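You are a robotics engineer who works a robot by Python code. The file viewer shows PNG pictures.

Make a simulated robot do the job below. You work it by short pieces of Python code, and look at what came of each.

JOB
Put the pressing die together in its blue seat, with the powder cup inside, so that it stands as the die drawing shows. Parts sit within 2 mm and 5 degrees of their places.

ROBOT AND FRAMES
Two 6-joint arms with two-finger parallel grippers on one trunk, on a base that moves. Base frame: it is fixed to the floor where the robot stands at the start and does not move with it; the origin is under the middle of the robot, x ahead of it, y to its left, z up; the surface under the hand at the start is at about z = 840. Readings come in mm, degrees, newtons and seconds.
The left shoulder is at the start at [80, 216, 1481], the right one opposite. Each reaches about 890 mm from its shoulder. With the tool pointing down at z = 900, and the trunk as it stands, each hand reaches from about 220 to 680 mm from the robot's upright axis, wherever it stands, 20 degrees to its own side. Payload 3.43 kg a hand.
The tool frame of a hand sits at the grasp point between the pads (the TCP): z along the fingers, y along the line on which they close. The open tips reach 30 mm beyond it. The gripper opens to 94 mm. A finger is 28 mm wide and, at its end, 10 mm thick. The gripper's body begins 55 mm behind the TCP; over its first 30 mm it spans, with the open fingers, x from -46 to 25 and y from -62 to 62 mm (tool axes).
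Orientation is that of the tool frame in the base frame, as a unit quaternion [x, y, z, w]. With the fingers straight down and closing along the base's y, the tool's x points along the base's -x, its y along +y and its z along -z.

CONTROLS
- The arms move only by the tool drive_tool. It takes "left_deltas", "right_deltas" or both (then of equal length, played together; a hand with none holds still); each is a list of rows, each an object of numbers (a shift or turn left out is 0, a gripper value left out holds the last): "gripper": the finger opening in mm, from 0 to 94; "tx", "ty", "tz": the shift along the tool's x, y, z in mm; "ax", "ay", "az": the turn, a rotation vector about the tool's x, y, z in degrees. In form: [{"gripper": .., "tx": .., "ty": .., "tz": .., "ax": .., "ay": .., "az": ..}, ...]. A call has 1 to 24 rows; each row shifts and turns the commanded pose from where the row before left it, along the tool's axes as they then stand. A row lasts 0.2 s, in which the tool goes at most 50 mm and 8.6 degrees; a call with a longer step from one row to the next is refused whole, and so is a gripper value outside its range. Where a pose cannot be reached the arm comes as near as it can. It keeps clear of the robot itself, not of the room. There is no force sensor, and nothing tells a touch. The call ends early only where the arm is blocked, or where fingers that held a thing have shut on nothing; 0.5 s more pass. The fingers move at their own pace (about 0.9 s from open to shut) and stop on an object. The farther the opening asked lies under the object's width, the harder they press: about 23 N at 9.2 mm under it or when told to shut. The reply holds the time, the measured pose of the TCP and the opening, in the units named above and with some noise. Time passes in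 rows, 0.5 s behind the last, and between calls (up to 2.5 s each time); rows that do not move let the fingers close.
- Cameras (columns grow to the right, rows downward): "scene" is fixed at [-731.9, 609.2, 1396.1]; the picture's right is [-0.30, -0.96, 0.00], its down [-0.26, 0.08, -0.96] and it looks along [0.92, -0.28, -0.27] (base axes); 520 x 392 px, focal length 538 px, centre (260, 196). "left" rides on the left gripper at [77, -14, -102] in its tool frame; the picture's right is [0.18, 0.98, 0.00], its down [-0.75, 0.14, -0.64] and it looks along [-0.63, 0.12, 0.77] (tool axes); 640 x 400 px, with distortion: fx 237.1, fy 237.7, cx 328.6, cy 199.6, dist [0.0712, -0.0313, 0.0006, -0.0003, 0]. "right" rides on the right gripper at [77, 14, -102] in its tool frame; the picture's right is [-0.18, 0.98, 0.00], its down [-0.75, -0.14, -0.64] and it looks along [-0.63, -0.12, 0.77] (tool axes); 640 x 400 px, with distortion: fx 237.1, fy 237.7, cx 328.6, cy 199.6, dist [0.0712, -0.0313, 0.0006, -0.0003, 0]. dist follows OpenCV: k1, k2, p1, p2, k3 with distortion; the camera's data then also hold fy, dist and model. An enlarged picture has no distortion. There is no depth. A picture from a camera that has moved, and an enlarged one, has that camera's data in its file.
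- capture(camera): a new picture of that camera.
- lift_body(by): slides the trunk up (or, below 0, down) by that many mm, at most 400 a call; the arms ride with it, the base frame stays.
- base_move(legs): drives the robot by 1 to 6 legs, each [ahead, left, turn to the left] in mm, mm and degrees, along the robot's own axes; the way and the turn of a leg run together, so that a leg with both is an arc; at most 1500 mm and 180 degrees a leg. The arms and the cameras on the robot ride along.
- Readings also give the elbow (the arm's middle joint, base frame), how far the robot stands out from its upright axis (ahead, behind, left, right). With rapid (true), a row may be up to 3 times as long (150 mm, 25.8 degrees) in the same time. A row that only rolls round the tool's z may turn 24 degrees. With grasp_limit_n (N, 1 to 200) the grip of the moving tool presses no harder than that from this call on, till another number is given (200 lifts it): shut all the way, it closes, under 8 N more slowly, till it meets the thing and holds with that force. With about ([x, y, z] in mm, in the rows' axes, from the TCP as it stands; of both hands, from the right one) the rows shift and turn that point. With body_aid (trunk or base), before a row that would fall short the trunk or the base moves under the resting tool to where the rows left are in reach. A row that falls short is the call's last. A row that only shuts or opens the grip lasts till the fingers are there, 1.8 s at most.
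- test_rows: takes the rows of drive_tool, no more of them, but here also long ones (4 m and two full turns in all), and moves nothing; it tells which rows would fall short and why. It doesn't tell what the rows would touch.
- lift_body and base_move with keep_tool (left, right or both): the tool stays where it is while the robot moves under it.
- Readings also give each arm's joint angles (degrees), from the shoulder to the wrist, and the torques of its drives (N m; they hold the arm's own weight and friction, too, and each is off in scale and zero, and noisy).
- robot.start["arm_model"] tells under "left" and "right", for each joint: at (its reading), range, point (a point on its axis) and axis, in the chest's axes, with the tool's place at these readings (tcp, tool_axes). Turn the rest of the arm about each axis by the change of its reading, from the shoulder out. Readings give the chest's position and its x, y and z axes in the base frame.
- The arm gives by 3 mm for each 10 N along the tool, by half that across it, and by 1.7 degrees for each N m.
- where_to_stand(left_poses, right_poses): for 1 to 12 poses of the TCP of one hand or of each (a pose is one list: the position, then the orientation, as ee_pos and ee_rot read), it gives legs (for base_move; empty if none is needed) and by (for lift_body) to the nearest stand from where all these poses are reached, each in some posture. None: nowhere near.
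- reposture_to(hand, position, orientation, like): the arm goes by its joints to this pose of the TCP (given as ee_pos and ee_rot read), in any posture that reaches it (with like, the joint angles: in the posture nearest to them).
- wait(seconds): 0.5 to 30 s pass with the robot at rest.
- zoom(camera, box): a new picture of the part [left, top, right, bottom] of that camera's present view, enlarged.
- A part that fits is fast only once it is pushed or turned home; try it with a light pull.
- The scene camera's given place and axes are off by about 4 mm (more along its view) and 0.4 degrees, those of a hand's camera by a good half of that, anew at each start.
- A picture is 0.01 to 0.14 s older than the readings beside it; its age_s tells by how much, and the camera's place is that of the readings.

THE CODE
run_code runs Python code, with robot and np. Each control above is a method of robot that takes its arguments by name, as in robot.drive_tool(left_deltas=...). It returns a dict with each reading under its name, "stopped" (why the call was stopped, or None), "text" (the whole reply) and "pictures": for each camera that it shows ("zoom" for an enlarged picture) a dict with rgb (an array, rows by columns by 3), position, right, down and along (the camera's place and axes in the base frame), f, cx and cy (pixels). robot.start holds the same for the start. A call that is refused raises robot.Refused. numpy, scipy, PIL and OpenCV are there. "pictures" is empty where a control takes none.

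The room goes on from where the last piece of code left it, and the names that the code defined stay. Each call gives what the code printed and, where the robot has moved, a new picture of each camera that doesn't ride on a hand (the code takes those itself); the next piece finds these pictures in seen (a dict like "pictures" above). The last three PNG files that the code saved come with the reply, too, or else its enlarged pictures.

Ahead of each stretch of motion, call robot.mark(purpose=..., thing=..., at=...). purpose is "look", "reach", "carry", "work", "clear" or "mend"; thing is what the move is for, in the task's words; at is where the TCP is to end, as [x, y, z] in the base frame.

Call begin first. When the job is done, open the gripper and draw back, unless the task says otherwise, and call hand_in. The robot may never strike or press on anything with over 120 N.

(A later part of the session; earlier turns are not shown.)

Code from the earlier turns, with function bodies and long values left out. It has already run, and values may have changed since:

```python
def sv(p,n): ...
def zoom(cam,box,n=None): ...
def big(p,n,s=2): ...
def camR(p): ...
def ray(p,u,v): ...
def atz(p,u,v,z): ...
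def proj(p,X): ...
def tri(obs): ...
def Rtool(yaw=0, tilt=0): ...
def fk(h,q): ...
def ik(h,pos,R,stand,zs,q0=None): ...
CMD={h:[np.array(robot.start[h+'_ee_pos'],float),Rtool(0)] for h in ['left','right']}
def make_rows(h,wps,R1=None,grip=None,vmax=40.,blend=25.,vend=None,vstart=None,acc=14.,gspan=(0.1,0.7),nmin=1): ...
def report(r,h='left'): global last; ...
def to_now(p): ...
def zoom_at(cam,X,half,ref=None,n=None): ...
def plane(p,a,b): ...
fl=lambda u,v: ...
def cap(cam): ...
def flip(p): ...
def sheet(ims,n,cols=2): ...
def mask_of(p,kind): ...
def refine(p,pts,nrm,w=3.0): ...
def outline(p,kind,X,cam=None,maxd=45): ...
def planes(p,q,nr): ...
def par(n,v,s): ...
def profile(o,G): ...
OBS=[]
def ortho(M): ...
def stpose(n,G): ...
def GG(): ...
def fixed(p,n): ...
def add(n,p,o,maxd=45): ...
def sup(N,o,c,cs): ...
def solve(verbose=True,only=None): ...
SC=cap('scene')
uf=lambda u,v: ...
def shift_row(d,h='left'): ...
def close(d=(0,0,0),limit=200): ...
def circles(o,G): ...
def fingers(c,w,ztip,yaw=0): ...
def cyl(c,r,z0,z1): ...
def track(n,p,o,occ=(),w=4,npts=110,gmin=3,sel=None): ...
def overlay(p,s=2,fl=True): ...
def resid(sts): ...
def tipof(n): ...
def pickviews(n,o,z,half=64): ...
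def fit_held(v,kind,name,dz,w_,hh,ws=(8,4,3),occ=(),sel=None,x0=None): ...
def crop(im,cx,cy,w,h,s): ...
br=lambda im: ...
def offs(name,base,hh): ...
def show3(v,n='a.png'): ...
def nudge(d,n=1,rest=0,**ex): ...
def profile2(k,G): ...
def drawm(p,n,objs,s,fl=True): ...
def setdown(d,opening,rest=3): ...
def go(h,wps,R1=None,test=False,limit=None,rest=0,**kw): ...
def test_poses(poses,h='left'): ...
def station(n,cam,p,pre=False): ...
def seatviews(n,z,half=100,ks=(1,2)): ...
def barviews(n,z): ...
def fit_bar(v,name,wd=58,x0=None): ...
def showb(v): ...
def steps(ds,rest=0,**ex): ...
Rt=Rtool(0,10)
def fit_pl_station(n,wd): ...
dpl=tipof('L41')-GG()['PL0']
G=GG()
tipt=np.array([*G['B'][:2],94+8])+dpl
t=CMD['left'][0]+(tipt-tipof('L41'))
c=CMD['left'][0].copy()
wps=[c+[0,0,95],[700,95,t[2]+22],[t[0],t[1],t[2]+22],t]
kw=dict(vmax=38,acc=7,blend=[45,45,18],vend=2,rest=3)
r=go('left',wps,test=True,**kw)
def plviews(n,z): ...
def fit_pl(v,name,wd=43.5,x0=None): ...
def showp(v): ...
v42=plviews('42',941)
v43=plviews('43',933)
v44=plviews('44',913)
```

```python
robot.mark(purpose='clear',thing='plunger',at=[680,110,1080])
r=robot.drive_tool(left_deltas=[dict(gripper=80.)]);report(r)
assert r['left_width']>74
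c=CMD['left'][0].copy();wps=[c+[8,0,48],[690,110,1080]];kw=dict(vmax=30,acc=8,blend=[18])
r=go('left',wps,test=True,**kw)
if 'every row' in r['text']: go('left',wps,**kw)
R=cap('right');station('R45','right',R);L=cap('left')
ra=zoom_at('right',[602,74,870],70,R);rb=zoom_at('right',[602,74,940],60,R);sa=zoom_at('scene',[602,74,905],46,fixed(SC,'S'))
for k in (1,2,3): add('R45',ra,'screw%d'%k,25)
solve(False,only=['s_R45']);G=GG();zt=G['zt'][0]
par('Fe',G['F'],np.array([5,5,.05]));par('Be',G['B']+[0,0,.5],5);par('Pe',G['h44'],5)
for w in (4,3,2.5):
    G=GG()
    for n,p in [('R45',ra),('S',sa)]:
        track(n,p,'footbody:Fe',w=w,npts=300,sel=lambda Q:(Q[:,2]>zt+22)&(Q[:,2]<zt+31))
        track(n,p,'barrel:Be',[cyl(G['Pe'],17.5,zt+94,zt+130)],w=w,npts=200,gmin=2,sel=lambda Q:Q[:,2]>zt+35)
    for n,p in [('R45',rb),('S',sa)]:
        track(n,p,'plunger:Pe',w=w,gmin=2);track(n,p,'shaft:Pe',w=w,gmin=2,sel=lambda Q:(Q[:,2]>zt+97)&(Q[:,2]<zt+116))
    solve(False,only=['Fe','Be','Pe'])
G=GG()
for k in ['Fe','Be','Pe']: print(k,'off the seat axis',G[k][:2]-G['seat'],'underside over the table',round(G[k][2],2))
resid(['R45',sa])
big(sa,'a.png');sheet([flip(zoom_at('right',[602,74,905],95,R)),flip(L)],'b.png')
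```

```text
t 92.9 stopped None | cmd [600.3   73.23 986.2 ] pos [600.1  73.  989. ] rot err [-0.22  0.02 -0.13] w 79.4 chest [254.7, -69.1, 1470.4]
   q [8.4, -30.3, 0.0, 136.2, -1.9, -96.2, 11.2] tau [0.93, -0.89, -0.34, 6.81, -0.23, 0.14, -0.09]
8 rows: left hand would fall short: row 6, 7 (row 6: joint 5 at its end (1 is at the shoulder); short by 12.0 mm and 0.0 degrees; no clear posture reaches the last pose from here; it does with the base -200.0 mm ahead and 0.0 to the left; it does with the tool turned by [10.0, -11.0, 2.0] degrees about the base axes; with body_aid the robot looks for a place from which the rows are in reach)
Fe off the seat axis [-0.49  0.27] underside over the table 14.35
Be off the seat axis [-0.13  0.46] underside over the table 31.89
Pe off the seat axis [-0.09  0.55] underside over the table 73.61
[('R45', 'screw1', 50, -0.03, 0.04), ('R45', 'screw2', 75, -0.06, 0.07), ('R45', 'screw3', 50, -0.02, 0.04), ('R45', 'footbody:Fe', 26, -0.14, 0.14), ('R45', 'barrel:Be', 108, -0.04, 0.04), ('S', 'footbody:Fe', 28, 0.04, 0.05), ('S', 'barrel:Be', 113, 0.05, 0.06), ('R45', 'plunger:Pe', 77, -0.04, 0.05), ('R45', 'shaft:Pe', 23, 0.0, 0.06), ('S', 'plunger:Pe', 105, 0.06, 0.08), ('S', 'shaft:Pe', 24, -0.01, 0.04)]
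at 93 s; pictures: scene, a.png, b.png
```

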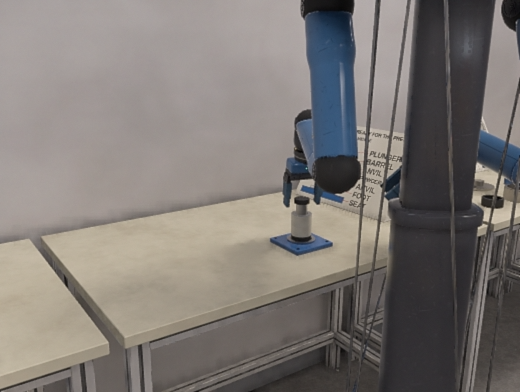

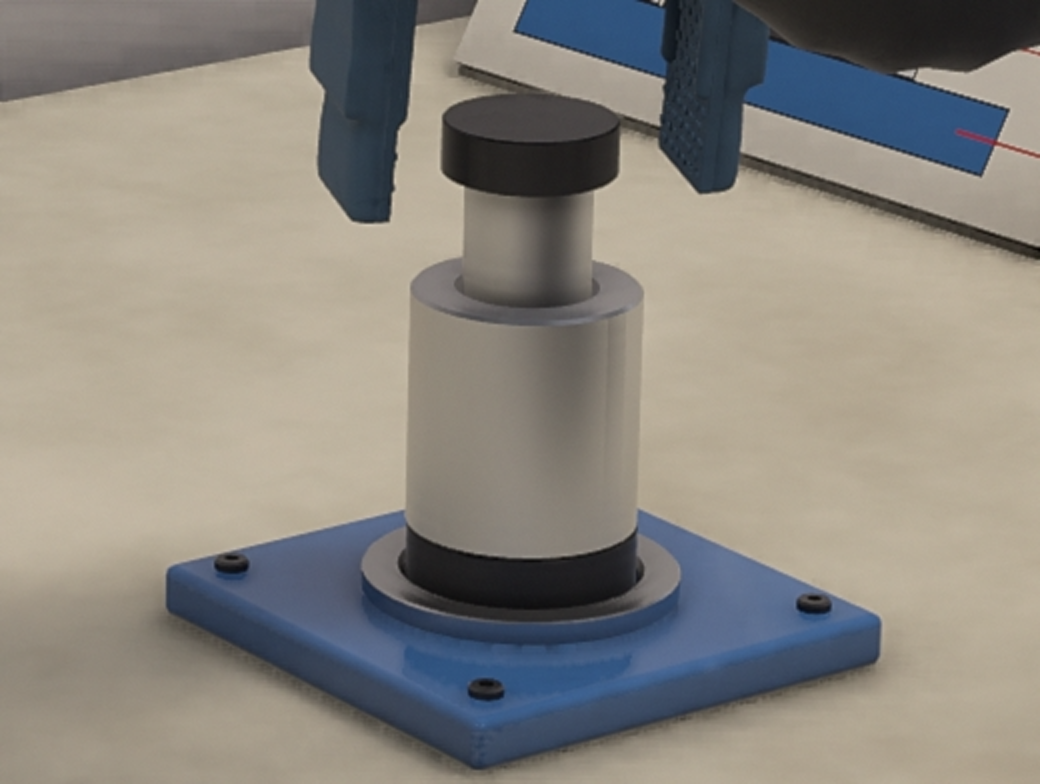

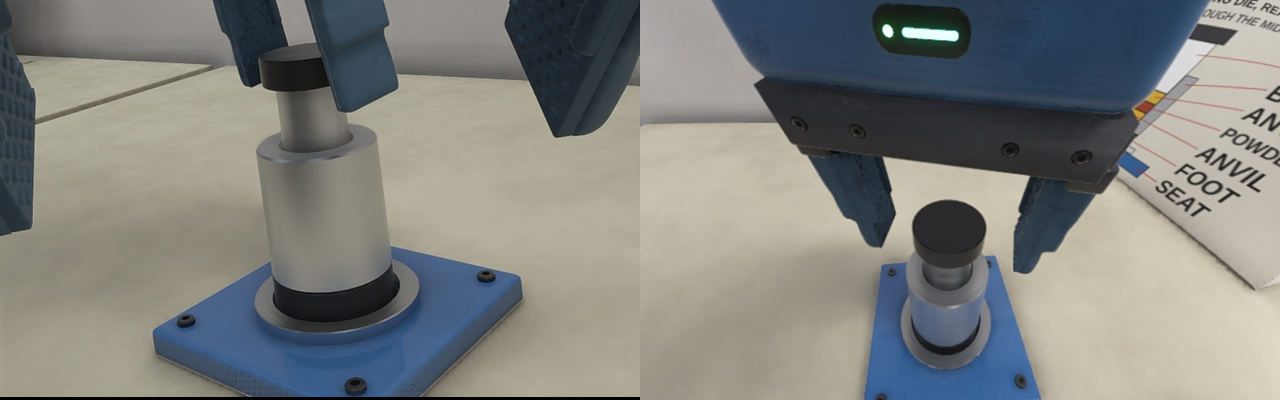

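```python
c=CMD['left'][0].copy();wps=[c+[6,0,50],[715,190,1058]];kw=dict(R1=Rtool(0,14),vmax=32,acc=8,blend=[16])
r=go('left',wps,test=True,**kw);assert 'every row' in r['text']
robot.mark(purpose='clear',thing='plunger',at=[715,190,1058])
go('left',wps,**kw)
sb=zoom_at('scene',[602,74,905],46,fixed(SC,'S'))
track('S',sb,'plunger:Pe',w=3,gmin=2);track('S',sb,'barrel:Be',[cyl(G['Pe'],17.5,zt+94,zt+130)],w=3,npts=200,gmin=2,sel=lambda Q:Q[:,2]>zt+35);resid([sb])
big(sb,'a.png')
```

```text
10 rows: every row is in reach
t 95.4 stopped None | cmd [ 715.  190. 1058.] pos [ 715.9  188.4 1061.9] rot err [ 0.01 -0.14 -0.11] w 79.4 chest [254.8, -69.1, 1470.4]
   q [37.8, -6.9, 0.0, 132.3, 4.6, -111.8, -15.6] tau [0.82, 6.66, 0.03, 6.53, -0.14, 0.13, -0.09]
[('S', 'plunger:Pe', 108, 0.07, 0.08), ('S', 'barrel:Be', 113, 0.05, 0.05)]
at 95 s; pictures: scene, a.png
```

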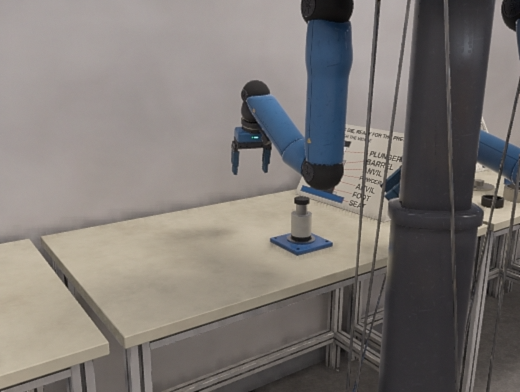

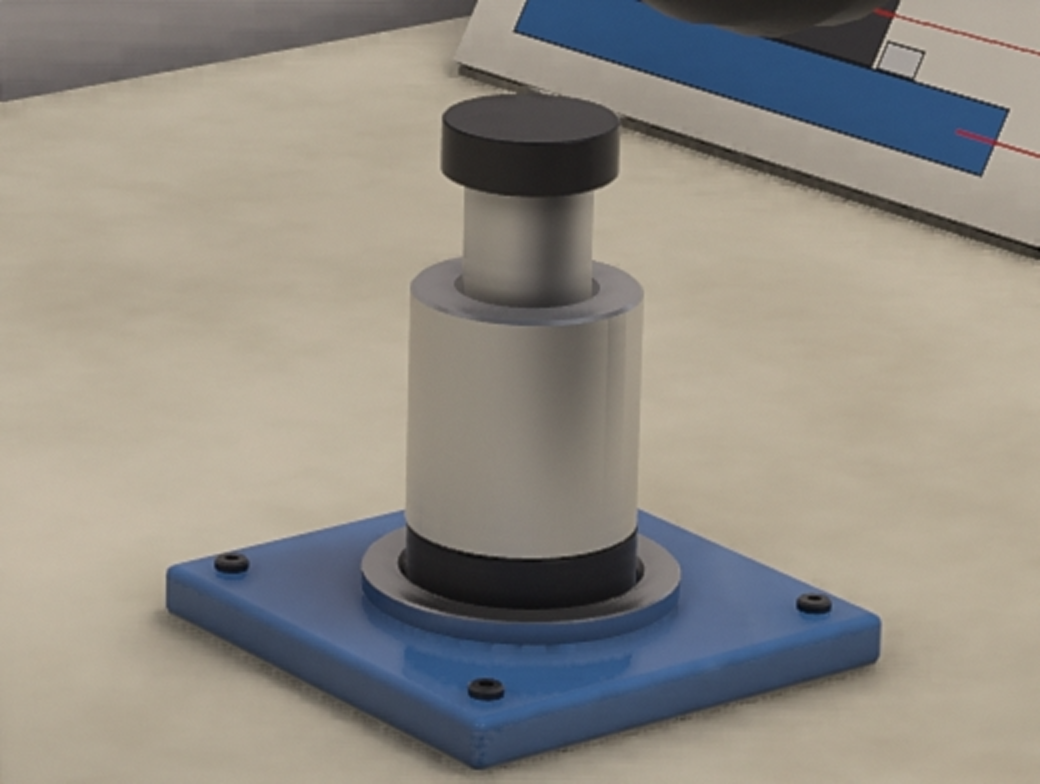

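Request:
hand_in()

```text
Handed in.
```

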